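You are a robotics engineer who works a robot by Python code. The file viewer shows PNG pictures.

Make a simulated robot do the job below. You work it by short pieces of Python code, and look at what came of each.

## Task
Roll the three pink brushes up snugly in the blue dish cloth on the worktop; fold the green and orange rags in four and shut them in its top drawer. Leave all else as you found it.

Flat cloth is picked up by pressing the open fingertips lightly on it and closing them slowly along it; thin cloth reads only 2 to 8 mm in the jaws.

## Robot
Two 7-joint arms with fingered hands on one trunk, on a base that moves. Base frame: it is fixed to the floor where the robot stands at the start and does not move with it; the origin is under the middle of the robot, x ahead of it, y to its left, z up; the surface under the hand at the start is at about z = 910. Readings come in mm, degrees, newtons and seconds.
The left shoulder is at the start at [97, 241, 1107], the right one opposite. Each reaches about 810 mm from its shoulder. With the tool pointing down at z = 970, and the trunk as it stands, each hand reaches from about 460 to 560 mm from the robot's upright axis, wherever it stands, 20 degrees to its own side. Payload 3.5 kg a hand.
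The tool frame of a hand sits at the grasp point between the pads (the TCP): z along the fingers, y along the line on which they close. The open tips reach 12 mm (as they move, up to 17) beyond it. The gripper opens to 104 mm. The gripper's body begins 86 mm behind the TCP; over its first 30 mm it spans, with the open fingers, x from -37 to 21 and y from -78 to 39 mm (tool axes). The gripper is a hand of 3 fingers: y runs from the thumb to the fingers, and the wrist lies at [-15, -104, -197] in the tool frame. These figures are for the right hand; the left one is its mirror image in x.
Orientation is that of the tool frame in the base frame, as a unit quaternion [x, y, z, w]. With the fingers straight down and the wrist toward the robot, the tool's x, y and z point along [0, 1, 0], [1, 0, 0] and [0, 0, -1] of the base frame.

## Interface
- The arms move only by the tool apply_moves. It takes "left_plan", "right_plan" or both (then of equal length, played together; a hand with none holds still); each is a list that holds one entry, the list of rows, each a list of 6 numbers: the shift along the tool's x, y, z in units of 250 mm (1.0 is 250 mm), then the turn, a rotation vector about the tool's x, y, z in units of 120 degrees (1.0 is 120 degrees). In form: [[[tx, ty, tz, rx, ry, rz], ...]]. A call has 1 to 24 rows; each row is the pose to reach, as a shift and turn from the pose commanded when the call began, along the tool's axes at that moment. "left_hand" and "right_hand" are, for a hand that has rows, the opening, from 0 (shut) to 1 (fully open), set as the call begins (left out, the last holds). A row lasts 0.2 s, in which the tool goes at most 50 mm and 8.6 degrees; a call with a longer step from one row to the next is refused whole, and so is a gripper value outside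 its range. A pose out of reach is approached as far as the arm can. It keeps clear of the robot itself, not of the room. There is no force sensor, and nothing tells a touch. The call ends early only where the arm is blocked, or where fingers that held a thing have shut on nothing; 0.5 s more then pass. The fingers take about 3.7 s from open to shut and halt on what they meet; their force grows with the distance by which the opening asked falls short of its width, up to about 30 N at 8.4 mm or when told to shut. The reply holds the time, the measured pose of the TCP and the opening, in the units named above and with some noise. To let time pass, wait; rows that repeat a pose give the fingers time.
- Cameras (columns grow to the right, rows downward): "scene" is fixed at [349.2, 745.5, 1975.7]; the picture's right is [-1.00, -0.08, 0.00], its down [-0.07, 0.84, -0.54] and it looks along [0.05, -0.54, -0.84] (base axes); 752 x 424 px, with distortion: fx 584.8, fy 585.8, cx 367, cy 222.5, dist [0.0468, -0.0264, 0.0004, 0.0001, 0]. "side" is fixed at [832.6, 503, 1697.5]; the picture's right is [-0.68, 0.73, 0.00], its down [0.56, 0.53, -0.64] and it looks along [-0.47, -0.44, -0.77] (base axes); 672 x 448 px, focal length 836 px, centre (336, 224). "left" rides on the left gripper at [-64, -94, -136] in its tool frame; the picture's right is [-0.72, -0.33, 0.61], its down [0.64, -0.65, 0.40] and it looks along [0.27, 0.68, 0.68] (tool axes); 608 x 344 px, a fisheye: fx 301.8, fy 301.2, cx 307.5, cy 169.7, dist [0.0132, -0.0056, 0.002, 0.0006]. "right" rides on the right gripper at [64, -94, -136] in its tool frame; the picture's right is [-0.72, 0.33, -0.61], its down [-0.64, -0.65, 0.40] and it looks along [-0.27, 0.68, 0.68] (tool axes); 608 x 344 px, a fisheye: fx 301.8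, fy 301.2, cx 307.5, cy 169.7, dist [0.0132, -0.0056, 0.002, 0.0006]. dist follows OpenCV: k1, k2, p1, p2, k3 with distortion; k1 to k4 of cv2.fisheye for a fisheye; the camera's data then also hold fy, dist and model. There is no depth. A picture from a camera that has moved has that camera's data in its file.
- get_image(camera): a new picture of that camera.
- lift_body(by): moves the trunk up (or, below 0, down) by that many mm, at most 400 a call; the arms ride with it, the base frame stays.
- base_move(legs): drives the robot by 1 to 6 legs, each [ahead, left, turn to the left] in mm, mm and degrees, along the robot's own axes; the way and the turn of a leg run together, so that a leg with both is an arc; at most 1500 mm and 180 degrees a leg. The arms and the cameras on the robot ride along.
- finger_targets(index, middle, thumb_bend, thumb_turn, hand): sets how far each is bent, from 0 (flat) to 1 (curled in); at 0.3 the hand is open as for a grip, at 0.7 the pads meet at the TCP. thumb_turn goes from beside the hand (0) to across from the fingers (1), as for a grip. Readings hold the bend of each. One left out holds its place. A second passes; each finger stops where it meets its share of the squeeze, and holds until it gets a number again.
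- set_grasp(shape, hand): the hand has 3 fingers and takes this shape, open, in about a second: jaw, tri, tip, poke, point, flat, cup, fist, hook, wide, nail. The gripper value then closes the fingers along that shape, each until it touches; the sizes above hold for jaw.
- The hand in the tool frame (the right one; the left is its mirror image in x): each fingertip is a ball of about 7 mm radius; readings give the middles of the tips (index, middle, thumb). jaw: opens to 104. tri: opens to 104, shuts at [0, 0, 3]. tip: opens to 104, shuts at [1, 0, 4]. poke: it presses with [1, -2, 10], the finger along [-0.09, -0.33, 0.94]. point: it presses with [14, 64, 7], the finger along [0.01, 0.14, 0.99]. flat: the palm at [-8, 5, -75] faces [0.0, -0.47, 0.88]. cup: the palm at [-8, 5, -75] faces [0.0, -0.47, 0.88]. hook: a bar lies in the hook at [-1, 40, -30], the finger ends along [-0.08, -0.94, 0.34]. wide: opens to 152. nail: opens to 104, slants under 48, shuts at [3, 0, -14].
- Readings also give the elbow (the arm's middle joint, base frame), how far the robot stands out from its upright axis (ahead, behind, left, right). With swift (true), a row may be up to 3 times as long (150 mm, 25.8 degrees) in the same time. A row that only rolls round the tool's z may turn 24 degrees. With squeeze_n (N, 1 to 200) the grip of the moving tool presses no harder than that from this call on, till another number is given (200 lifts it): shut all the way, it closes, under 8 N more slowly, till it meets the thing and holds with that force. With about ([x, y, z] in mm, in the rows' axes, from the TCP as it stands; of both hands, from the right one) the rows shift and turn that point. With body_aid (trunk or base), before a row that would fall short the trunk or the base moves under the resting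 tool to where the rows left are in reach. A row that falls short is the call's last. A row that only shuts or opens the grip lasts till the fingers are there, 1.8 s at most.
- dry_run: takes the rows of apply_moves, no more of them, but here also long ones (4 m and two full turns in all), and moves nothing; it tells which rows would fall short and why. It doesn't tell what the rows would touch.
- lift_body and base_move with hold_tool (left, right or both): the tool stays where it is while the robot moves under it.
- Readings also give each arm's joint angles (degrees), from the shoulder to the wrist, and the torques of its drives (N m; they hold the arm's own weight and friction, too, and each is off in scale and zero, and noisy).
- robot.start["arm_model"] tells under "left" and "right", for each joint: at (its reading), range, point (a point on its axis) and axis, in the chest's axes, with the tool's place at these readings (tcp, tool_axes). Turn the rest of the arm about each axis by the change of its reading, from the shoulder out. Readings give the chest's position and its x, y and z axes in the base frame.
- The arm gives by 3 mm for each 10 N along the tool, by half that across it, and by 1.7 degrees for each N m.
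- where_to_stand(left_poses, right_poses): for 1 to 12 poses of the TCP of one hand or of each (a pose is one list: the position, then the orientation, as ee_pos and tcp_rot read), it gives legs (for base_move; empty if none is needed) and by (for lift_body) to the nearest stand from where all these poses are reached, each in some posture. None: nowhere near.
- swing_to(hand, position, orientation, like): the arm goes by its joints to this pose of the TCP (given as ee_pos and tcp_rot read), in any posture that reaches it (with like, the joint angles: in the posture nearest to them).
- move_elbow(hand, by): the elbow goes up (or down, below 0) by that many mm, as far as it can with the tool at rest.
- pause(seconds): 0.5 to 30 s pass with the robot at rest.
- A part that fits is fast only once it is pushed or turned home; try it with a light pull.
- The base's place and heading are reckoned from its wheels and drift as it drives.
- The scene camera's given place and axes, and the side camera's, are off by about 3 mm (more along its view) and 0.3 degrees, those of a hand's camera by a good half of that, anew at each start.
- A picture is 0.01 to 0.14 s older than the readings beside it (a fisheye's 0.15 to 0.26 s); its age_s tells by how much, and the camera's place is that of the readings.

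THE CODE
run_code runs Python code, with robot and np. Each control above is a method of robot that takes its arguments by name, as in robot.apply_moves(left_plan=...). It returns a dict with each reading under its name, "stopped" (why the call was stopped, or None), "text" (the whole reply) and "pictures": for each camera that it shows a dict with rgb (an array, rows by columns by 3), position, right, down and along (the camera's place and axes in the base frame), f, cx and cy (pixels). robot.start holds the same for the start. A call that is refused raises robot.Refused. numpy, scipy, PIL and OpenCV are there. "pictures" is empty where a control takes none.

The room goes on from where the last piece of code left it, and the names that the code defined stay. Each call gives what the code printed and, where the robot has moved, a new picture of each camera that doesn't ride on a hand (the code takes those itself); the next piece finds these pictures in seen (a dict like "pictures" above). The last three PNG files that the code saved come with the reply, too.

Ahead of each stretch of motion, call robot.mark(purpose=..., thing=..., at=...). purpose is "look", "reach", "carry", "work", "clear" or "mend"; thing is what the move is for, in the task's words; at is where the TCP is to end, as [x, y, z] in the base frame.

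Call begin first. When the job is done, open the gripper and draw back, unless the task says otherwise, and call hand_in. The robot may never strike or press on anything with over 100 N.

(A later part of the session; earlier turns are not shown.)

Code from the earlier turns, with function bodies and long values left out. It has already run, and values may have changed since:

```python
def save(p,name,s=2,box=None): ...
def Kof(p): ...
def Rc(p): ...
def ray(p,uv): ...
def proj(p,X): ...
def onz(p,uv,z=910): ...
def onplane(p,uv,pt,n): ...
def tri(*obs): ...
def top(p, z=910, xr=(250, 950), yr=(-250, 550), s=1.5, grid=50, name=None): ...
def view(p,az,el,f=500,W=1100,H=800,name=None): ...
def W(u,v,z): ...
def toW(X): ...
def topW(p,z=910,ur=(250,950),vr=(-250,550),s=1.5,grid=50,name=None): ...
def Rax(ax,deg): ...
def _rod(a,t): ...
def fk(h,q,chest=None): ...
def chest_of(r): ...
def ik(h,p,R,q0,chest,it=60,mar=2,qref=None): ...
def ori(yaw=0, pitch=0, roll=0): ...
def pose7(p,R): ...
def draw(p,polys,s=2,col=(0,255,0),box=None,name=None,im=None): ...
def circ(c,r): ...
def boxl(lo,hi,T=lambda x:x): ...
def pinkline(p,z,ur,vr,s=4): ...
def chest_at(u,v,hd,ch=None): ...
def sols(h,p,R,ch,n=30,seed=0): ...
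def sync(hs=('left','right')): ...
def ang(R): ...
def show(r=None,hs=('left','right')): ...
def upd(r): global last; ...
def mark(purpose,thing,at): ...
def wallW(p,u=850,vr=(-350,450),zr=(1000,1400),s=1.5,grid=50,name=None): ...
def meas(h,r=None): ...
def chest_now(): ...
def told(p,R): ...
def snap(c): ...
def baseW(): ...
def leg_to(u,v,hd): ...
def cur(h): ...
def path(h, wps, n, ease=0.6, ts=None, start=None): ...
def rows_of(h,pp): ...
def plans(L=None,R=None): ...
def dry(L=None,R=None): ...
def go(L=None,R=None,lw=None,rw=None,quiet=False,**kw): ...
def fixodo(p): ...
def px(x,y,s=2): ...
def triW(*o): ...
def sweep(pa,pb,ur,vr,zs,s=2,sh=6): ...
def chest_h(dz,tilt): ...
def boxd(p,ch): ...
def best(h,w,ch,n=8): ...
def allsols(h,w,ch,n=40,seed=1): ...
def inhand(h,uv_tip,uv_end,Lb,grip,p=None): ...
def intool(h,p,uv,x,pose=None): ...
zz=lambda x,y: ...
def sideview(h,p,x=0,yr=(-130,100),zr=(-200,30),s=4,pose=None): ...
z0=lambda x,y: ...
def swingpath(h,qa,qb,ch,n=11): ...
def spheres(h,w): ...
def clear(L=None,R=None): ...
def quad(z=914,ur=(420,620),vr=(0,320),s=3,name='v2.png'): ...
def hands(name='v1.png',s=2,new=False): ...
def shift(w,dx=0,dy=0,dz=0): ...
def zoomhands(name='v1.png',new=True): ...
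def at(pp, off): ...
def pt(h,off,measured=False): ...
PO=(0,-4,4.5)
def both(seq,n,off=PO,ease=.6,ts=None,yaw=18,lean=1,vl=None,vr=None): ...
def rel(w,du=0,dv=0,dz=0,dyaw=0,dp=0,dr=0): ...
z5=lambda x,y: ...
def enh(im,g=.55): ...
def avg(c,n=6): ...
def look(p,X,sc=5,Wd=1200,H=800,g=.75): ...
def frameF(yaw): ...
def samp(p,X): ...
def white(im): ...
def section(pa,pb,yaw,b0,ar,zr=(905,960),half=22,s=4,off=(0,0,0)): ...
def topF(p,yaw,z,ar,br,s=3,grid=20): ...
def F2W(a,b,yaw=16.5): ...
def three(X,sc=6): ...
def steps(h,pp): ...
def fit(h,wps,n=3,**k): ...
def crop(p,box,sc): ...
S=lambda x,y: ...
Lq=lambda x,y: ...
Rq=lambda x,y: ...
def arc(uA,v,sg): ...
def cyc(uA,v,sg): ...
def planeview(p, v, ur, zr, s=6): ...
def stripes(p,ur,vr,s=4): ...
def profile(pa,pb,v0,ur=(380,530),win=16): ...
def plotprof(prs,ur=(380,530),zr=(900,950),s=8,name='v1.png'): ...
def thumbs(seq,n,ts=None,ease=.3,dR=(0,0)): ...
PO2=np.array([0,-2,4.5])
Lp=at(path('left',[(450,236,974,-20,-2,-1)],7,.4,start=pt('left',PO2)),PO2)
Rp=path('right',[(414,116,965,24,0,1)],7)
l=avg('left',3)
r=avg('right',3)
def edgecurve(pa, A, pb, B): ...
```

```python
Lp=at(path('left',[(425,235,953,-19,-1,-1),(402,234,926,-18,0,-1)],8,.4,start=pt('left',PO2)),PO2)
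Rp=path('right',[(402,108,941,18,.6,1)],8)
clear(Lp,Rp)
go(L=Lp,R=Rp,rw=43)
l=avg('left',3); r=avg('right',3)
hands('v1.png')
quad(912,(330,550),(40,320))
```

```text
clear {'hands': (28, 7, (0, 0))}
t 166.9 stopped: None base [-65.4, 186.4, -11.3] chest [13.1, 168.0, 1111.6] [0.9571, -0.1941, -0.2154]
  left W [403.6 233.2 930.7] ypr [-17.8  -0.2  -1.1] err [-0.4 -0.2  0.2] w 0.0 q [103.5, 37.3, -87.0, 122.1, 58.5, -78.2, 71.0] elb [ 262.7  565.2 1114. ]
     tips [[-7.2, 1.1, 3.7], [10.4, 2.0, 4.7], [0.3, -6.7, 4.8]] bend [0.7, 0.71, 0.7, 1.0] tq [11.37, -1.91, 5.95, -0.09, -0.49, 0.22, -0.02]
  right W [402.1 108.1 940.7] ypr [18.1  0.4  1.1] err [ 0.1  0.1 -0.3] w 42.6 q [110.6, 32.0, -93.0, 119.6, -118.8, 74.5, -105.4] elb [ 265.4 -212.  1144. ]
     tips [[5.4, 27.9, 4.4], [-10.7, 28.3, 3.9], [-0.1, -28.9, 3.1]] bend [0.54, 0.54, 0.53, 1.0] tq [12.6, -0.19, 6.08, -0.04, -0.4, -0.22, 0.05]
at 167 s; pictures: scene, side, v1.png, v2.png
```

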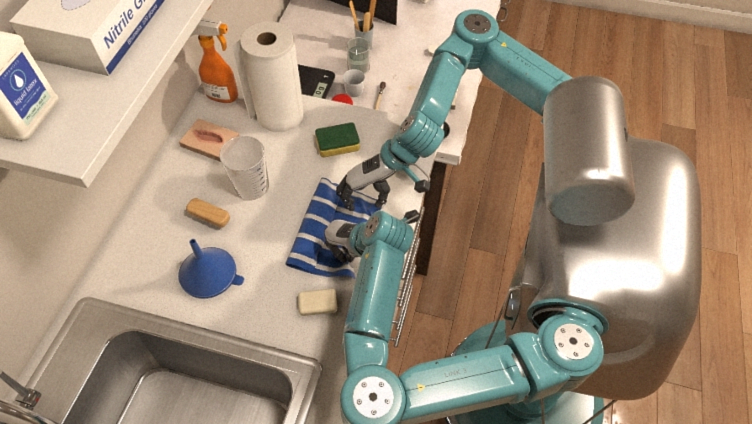

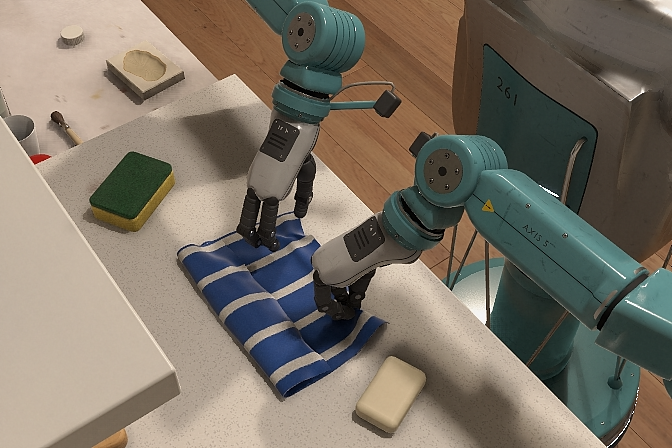

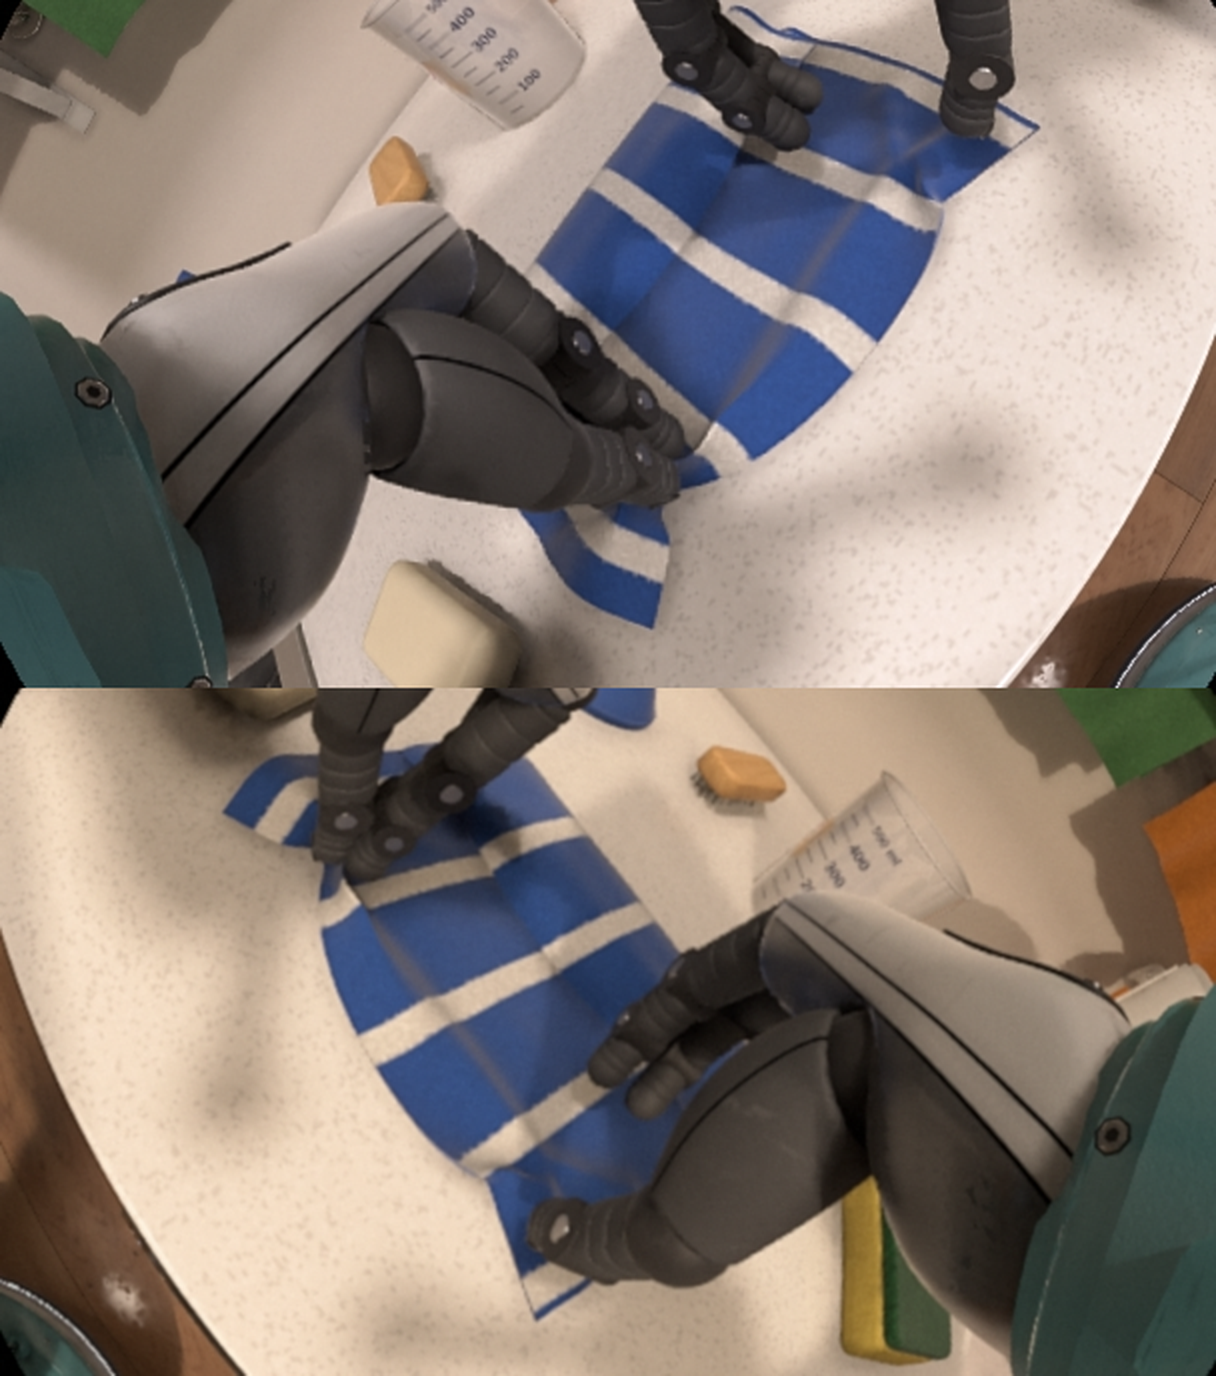

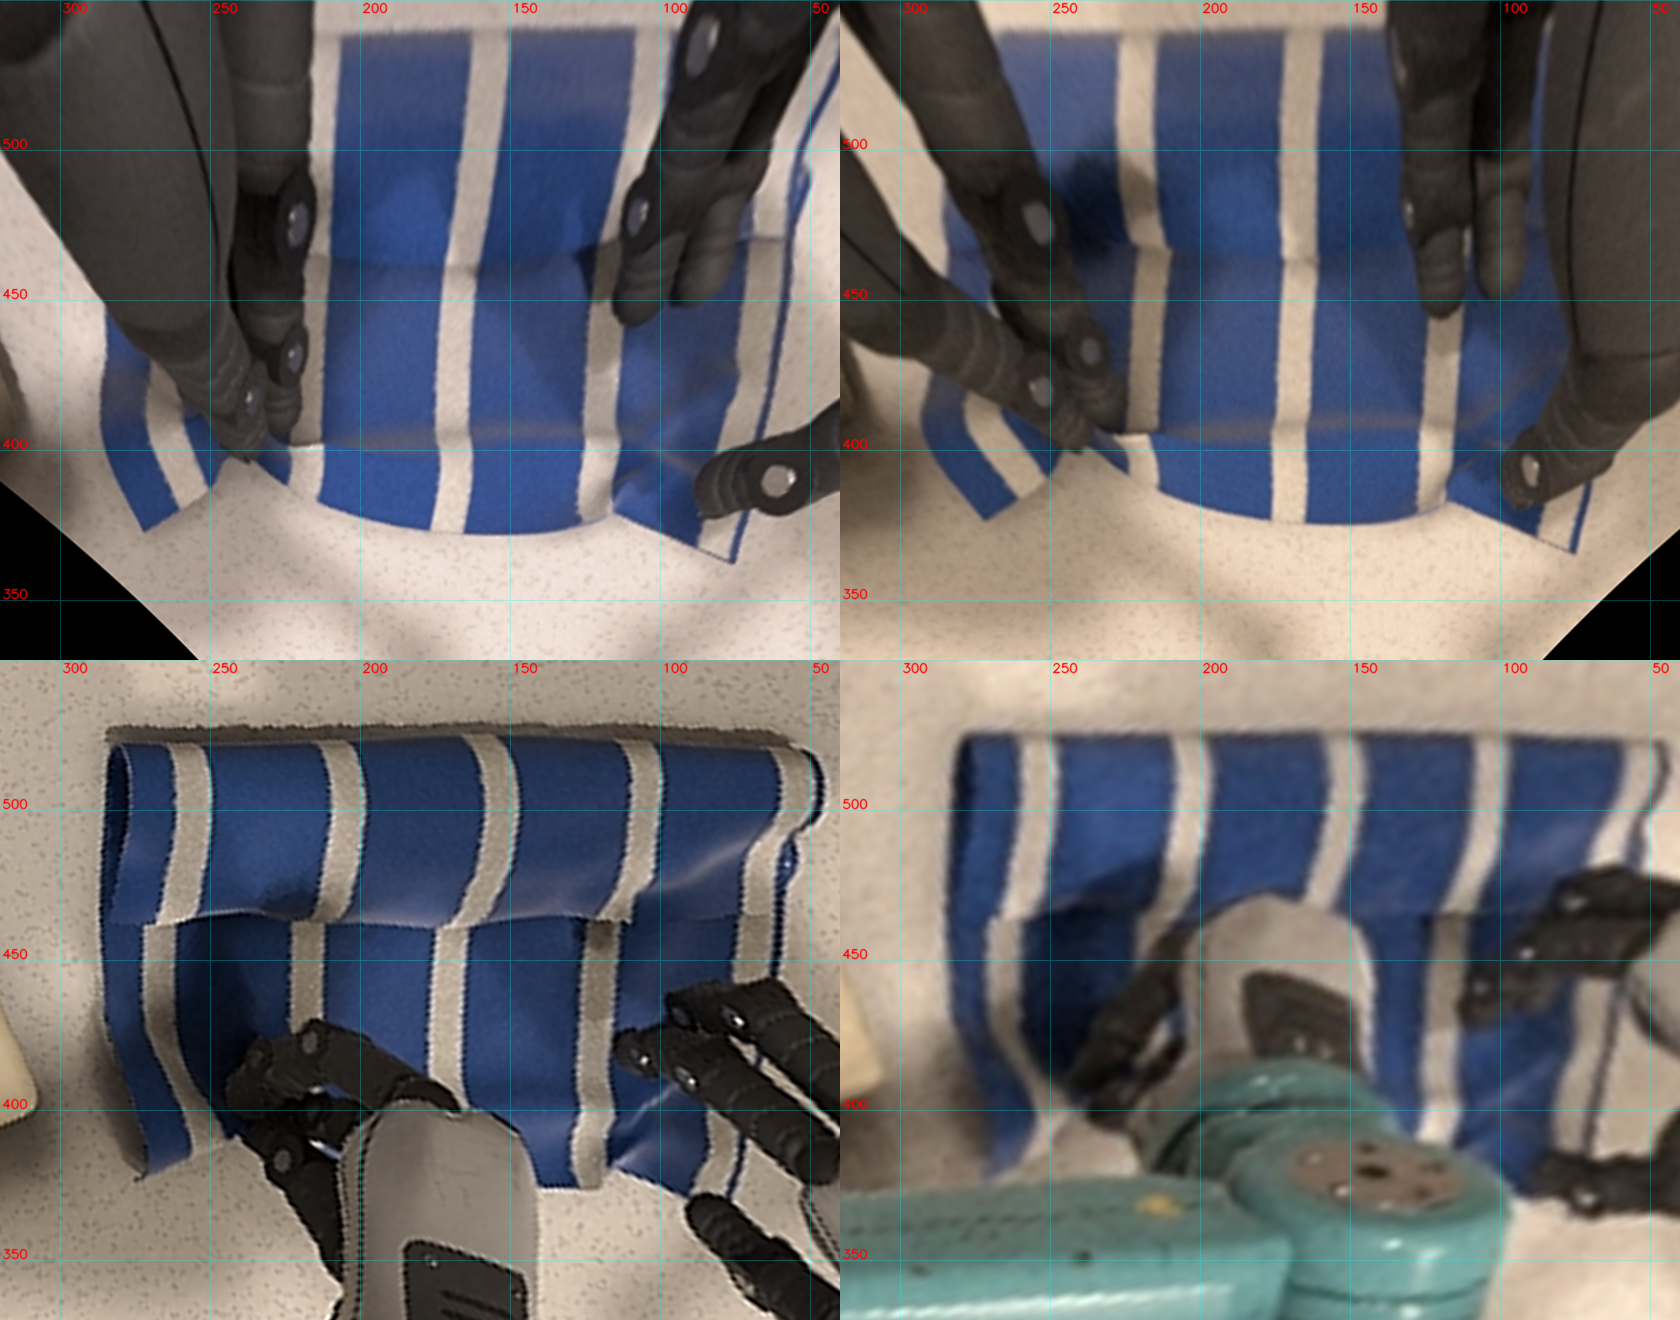

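```python
nR=np.array([394,106.5,920.2,18,1.5,1])
go(R=path('right',[rel(nR,dz=9),nR],5))
SH=[2.8,5.6,8.4,11.2,14,16.8,19.6,22,24,24]
Rp=np.array([rel(shift(nR,dy=s),dp=-.03*s) for s in SH]); Rp[:,2]=nR[2]
clear(None,Rp)
go(R=Rp,rw=0,squeeze_n=14)
hands('v1.png',new=True)
```

```text
t 168.4 stopped: None base [-65.4, 186.4, -11.3] chest [12.8, 168.1, 1111.7] [0.9571, -0.1941, -0.215]
  right W [393.7 106.3 922.1] ypr [18.2  1.5  1.1] err [-0.3 -0.2  1.9] w 42.9 q [108.4, 32.8, -94.6, 122.6, -123.6, 74.3, -102.3] elb [ 264.  -215.3 1133. ]
     tips [[5.4, 27.9, 4.4], [-10.7, 28.3, 3.9], [-0.1, -28.9, 3.1]] bend [0.54, 0.54, 0.52, 1.0] tq [10.84, -0.31, 4.77, 0.47, -0.11, -0.13, 0.0]
clear {'hands': (23, 7, (0, 0))}
t 170.9 stopped: None base [-65.4, 186.4, -11.3] chest [12.7, 168.1, 1111.7] [0.9572, -0.1941, -0.2149]
  right W [415.9 114.6 923. ] ypr [18.2  0.8  1.2] err [-0.9  0.6  2.8] w 0.0 q [108.2, 30.5, -94.2, 116.4, -121.9, 72.3, -106.1] elb [ 270.2 -205.  1133. ]
     tips [[8.7, 0.2, 4.2], [-11.3, 2.2, 5.3], [0.1, -12.1, 4.2]] bend [0.7, 0.71, 0.7, 1.0] tq [10.36, 0.29, 4.22, 0.23, -0.23, 0.01, 0.07]
at 171 s; pictures: scene, side, v1.png
```

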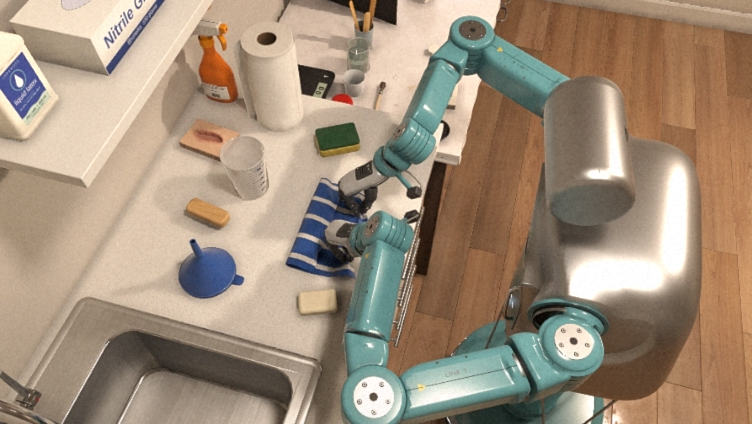

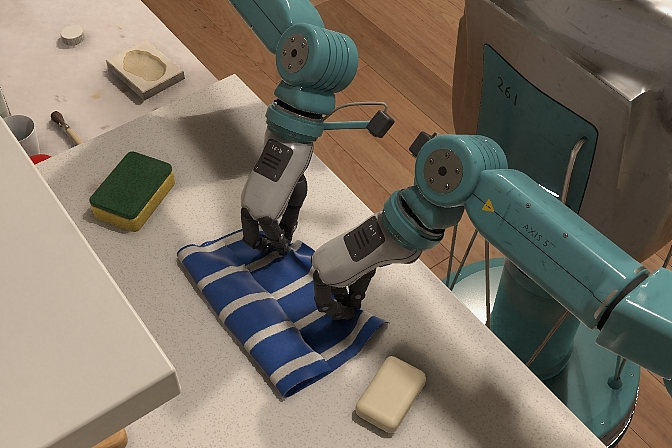

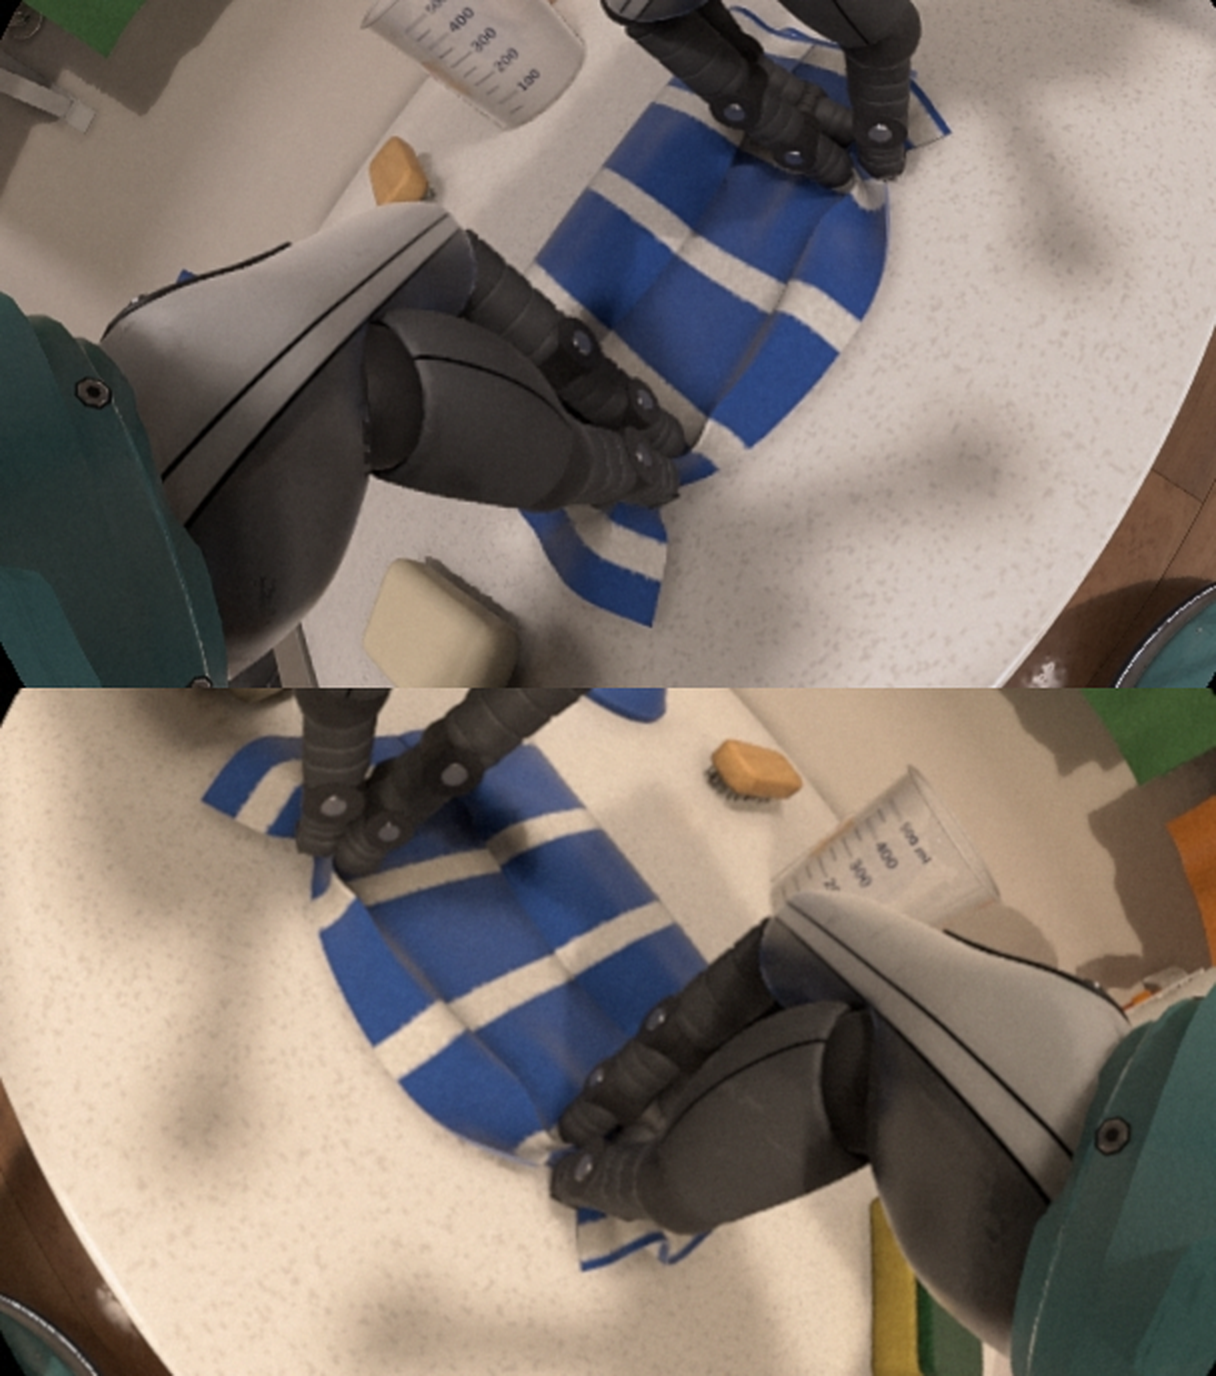

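```python
mark('work','blue dish cloth',W(522,173,950))
sl=pt('left',PO2); sr=pt('right',PO); print(sl,sr)
ts=[3,6.5,10,14]
Lp=at(path('left',[(416,234,942,-18,0,-1),(450,234,962,-18,-2,-1),(490,234,960,-18,-5,-1),(521,234,946,-18,-8,-1)],14,.4,ts,start=sl),PO2)
Rp=at(path('right',[(419,112,938,18,0,1),(450,112,961,18,-2,1),(488,112,959,18,-5,1),(516,112,946,18,-8,1)],14,.4,ts,start=sr),PO)
print(steps('left',Lp),steps('right',Rp)); clear(Lp,Rp)
go(L=Lp,R=Rp)
l=avg('left',3); r=avg('right',3)
hands('v1.png')
quad(925,(400,600),(40,320))
```

```text
[402. 234. 926. -18.  -0.  -1.] [413.  112.8 915.6  18.    0.8   1. ]
(np.float64(14.789119528349154), np.float64(1.0823381694366905)) (np.float64(14.922041971557617), np.float64(1.0823381694366911))
clear {'r-cup': (40, 13, 8), 'hands': (9, 13, (0, 0))}
t 174.1 stopped: None base [-65.4, 186.4, -11.3] chest [12.8, 168.0, 1112.5] [0.9572, -0.1941, -0.2145]
  left W [523.8 233.2 950.1] ypr [-17.8  -8.1  -0.9] err [ 0.3 -0.1 -0.1] w 0.0 q [105.3, 24.1, -84.5, 81.7, 73.1, -74.6, 42.5] elb [ 291.2  501.4 1125. ]
     tips [[-8.8, 0.2, 4.5], [10.4, 2.0, 4.7], [0.9, -7.0, 4.5]] bend [0.7, 0.71, 0.7, 1.0] tq [14.62, -1.54, 5.82, 0.32, -0.37, 0.33, 0.02]
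  right W [520.2 113.8 949.6] ypr [18.4 -7.6  1.2] err [-0.2  0.4 -0.3] w 0.0 q [109.0, 18.9, -90.5, 79.0, -103.5, 70.2, -135.3] elb [ 289.7 -147.3 1142. ]
     tips [[6.6, 1.7, 3.9], [-11.3, 2.2, 5.3], [-0.9, -11.0, 3.6]] bend [0.71, 0.71, 0.7, 1.0] tq [15.27, 0.21, 6.17, 0.42, -0.3, -0.42, 0.08]
at 175 s; pictures: scene, side, v1.png, v2.png
```

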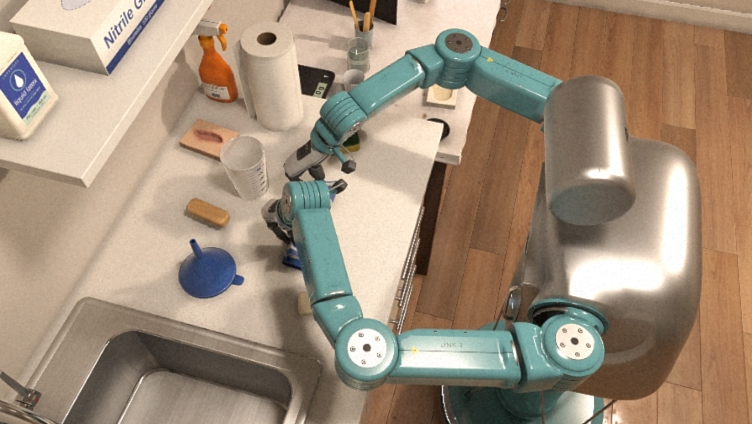

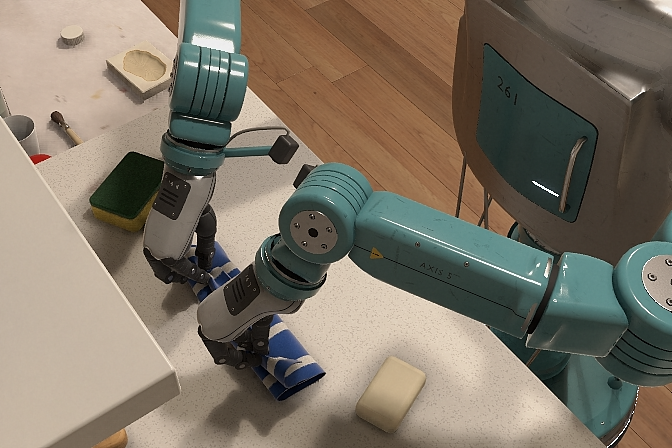

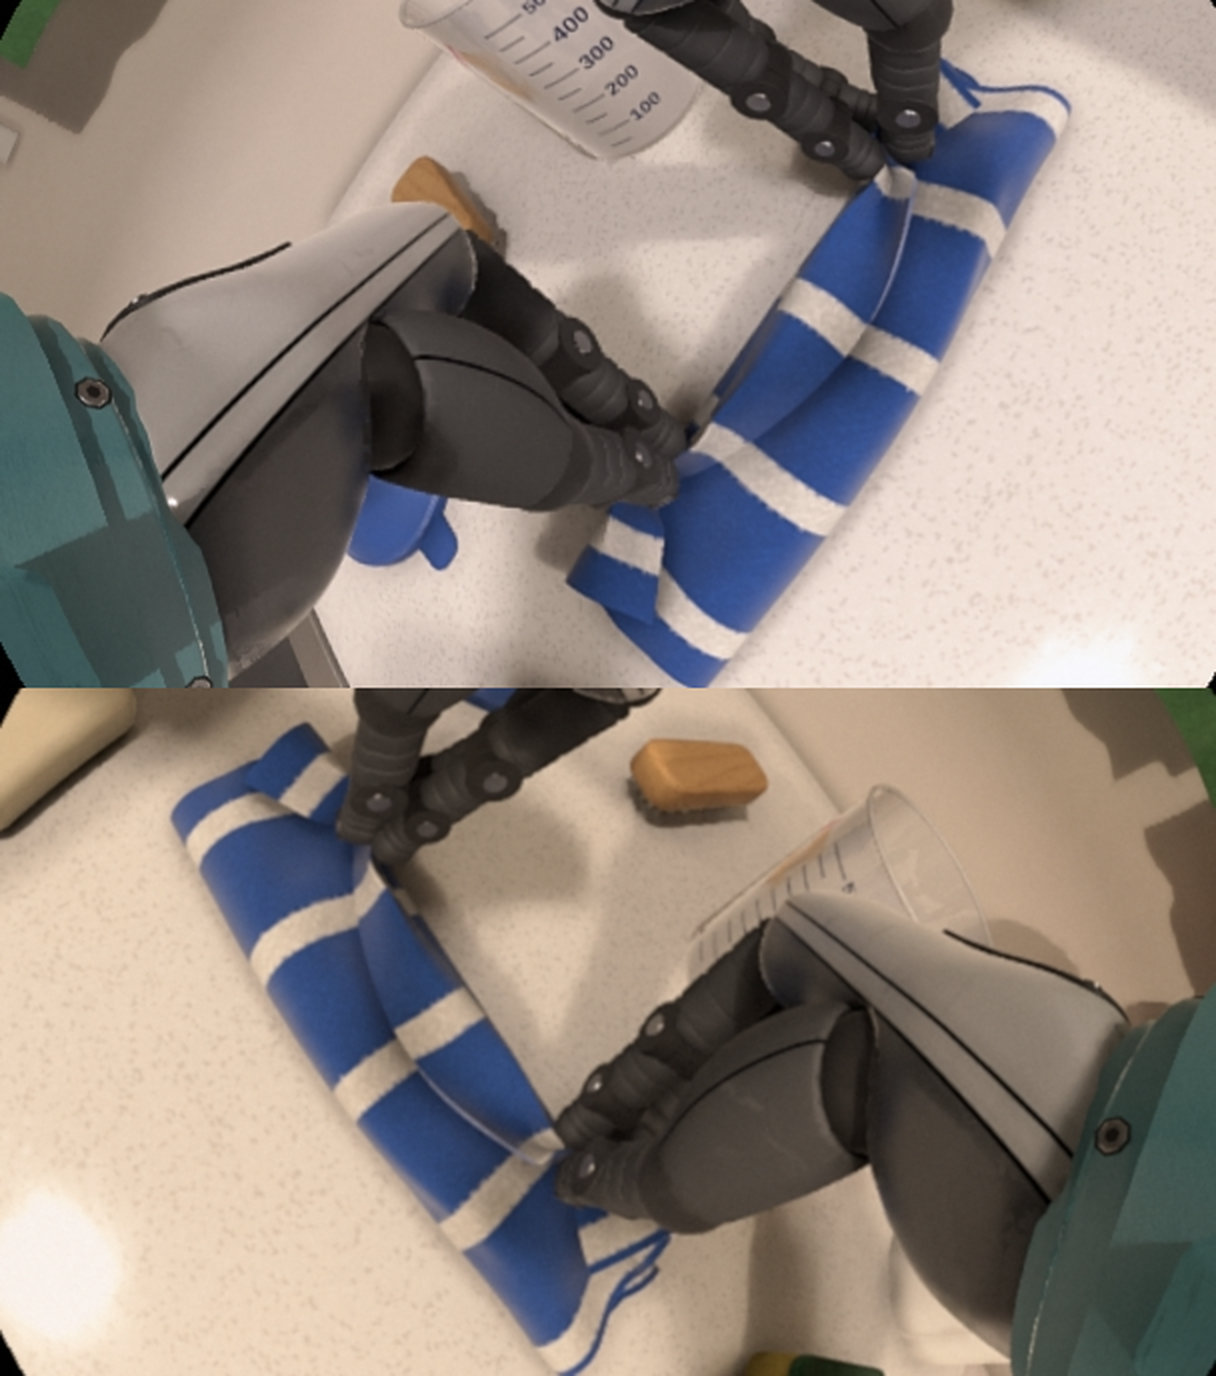

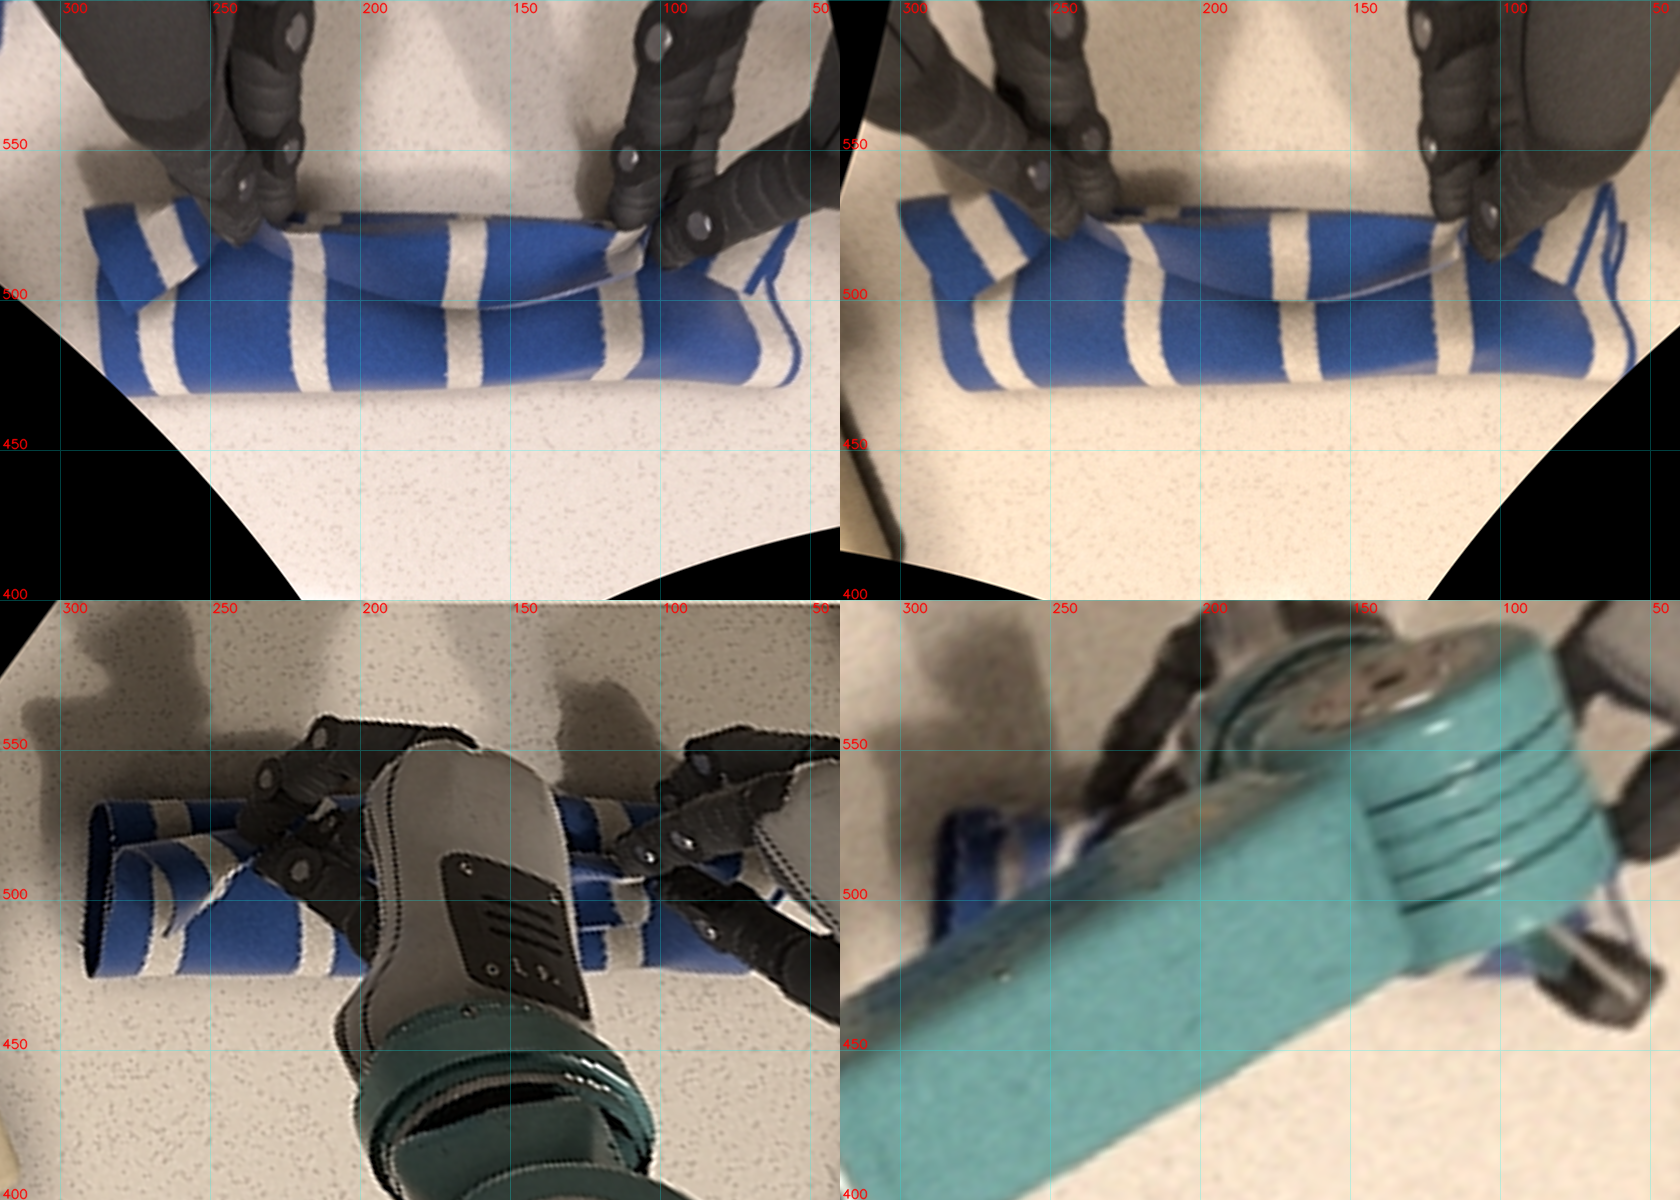

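```python
Lp=at(path('left',[(546,234.5,939,-20,-8,-1)],6,.4,start=pt('left',PO2)),PO2)
Rp=at(path('right',[(540,111.5,939,20,-8,1)],6,.4,start=pt('right',PO)),PO)
clear(Lp,Rp)
go(L=Lp,R=Rp)
l=avg('left',3); r=avg('right',3)
hands('v1.png')
quad(922,(420,620),(40,320))
```

```text
clear {'r-cup': (17, 5, 8), 'hands': (9, 0, (0, 0))}
t 177.0 stopped: None base [-65.4, 186.4, -11.3] chest [12.8, 168.2, 1112.5] [0.9573, -0.1941, -0.2144]
  left W [548.3 233.3 943.3] ypr [-19.9  -8.1  -1.1] err [-0.1 -0.4  0.1] w 0.0 q [104.0, 21.0, -83.7, 73.0, 74.3, -72.2, 34.6] elb [ 296.2  486.1 1120. ]
     tips [[-8.0, -1.2, 3.1], [10.4, 2.0, 4.7], [0.9, -7.0, 4.5]] bend [0.71, 0.71, 0.7, 1.0] tq [15.95, -1.72, 5.39, 0.16, -0.28, 0.26, 0.05]
  right W [543.9 113.7 942.7] ypr [20.  -8.   1.3] err [-0.5  0.7 -0.2] w 0.0 q [107.6, 15.6, -90.0, 69.8, -101.5, 68.6, -143.4] elb [ 293.6 -130.3 1135. ]
     tips [[6.6, 1.7, 3.9], [-11.3, 2.2, 5.3], [-0.9, -11.0, 3.6]] bend [0.71, 0.71, 0.7, 1.0] tq [16.49, 1.11, 5.78, 0.63, -0.26, -0.4, 0.1]
at 177 s; pictures: scene, side, v1.png, v2.png
```

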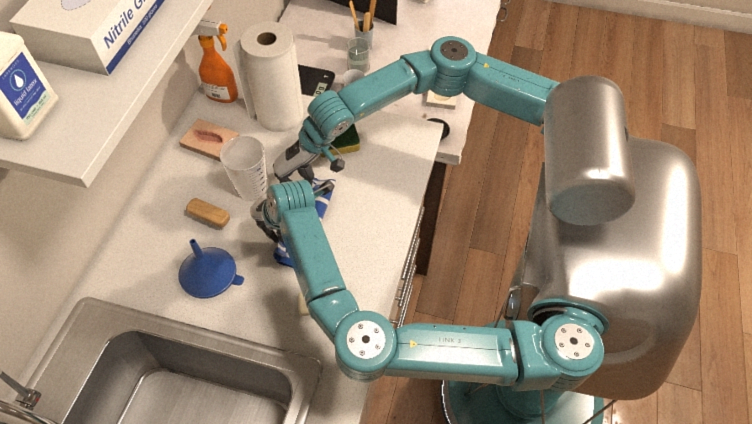

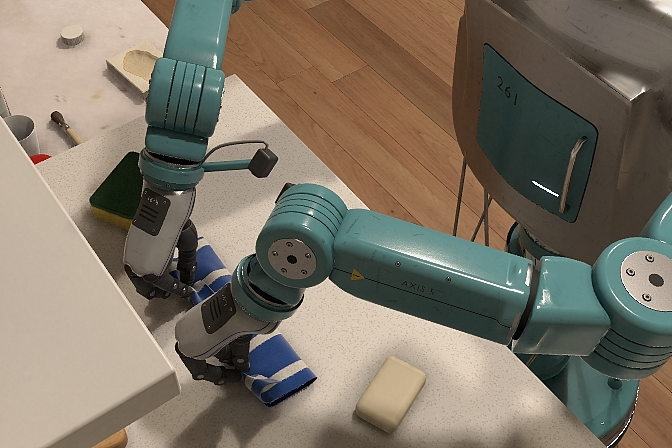

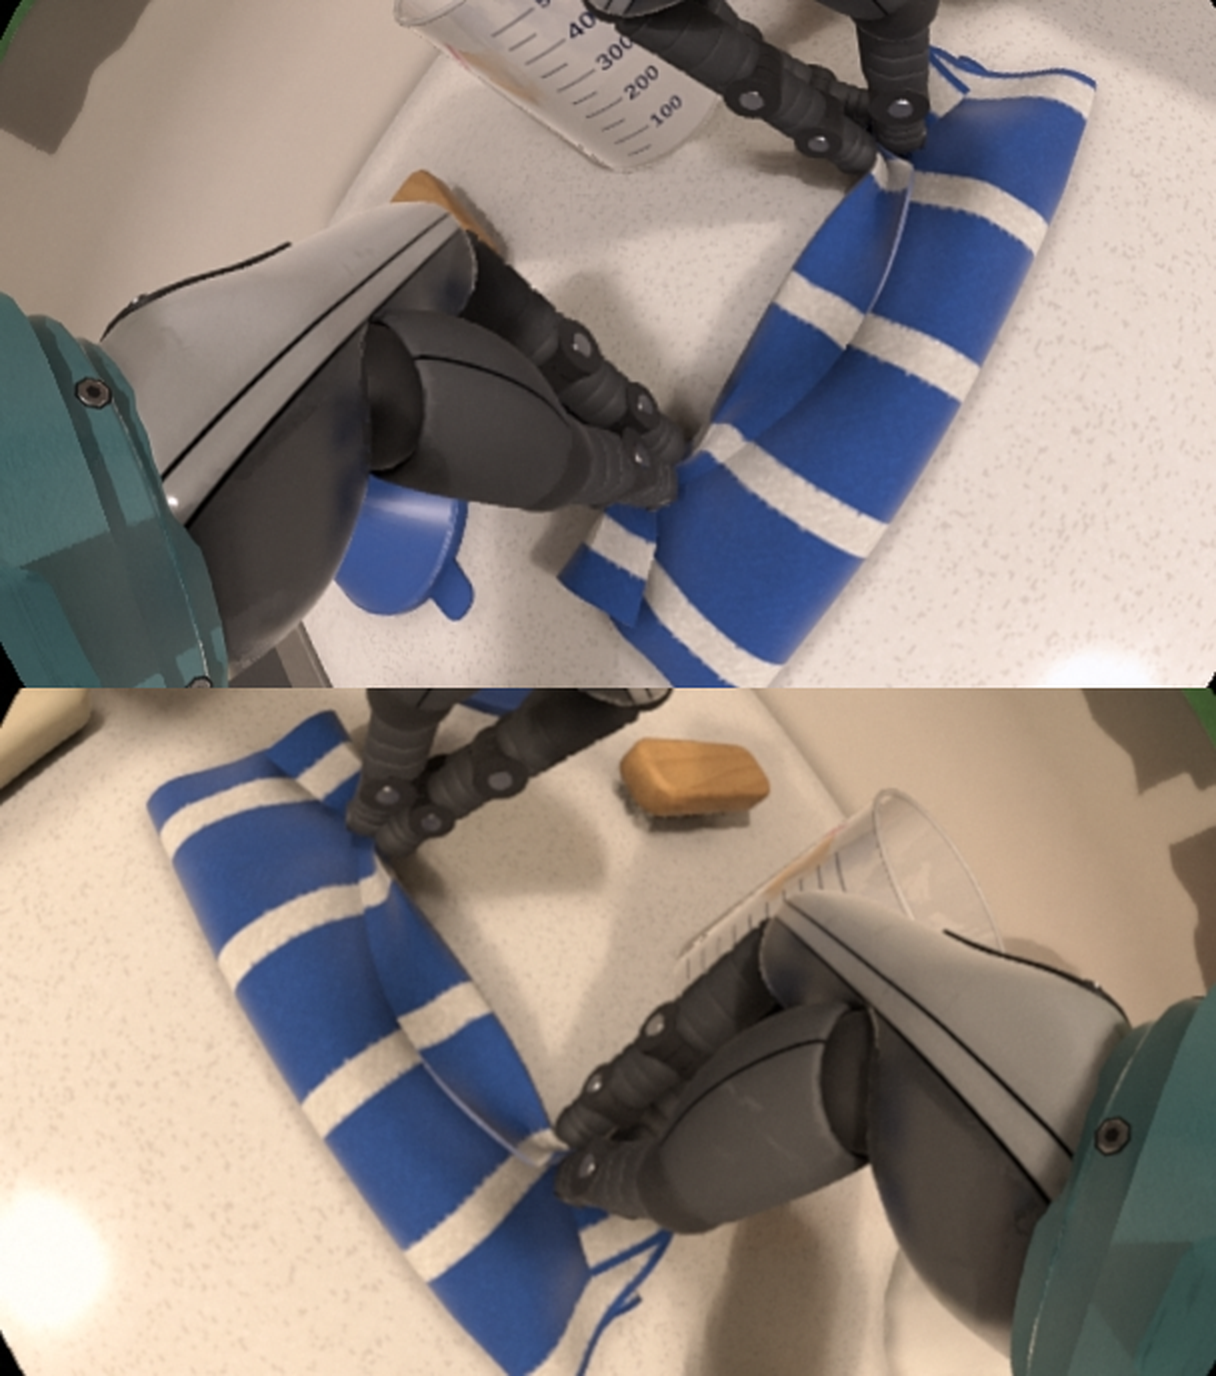

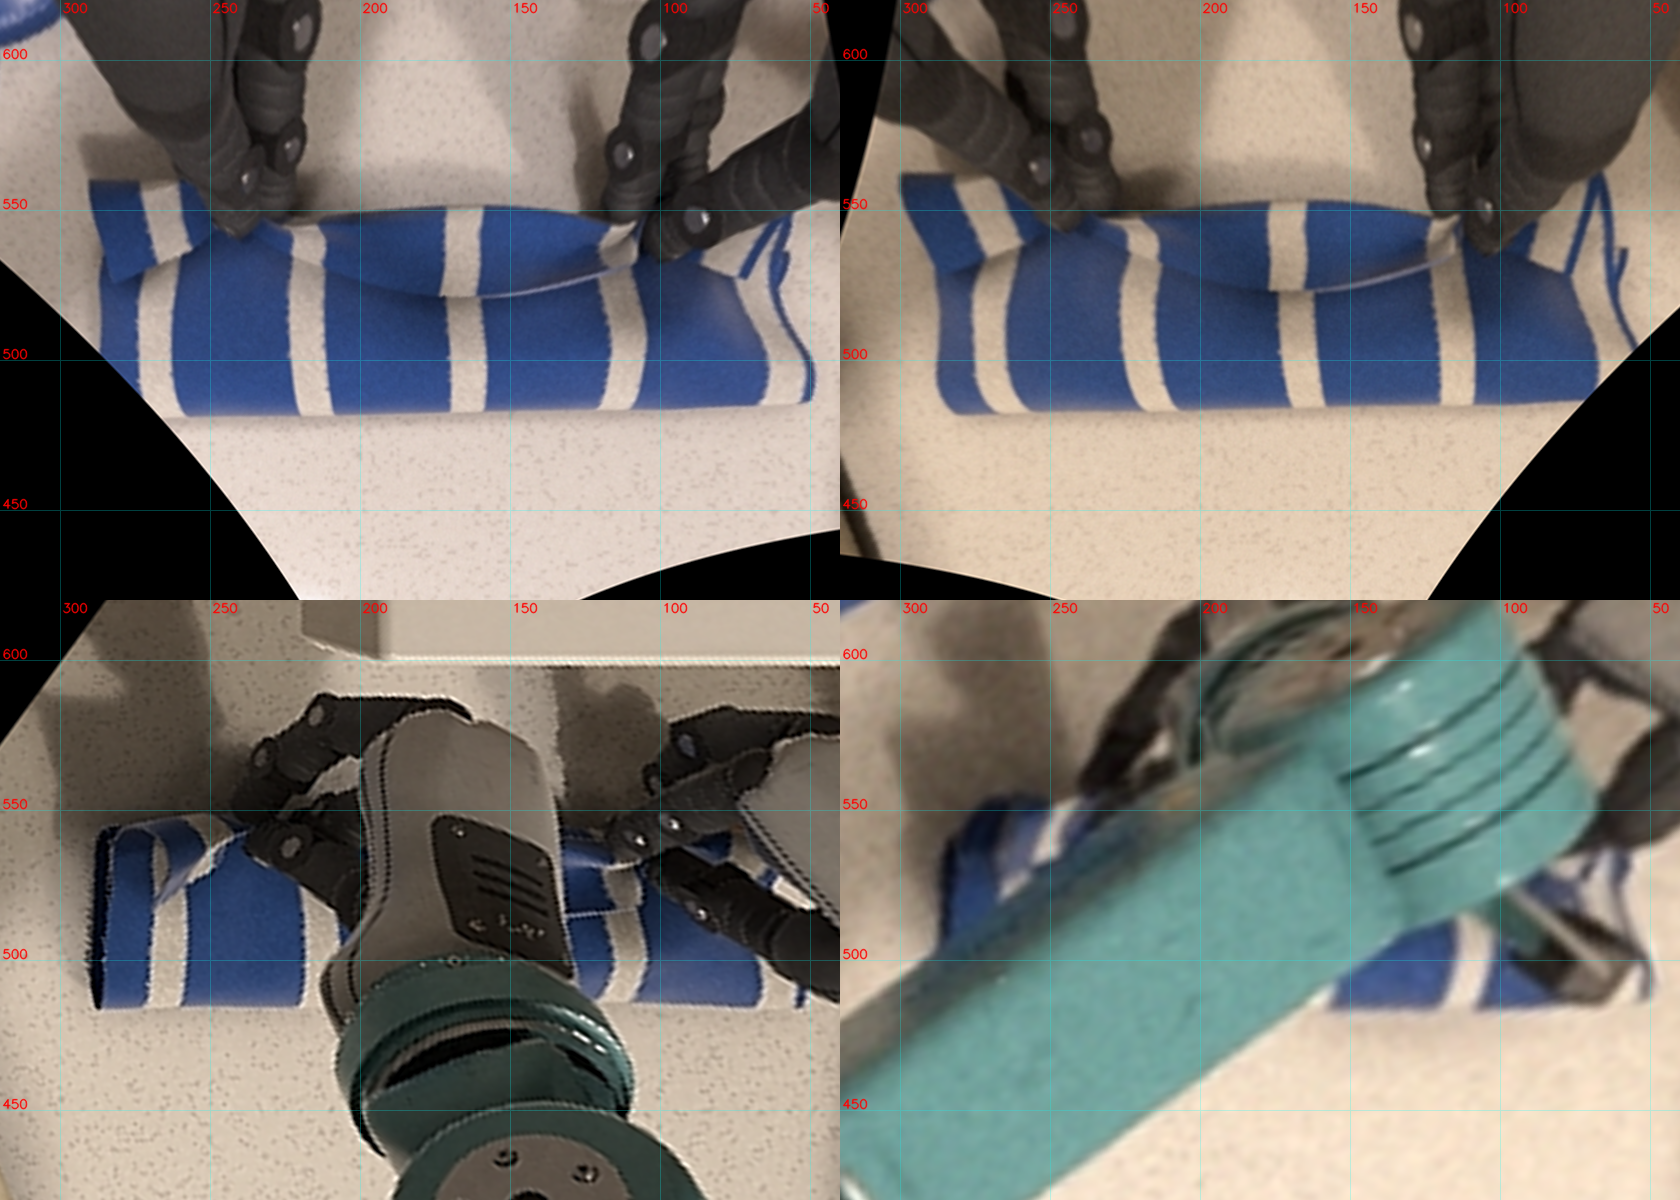

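```python
s=avg('side',6)
crop(s,(225,320,335,420),11).save('v2.png')
plotprof([profile(l,r,v0,ur=(470,580)) for v0 in (215,165,113)],ur=(450,600))
```

```text
at 177 s; pictures: v2.png, v1.png
```

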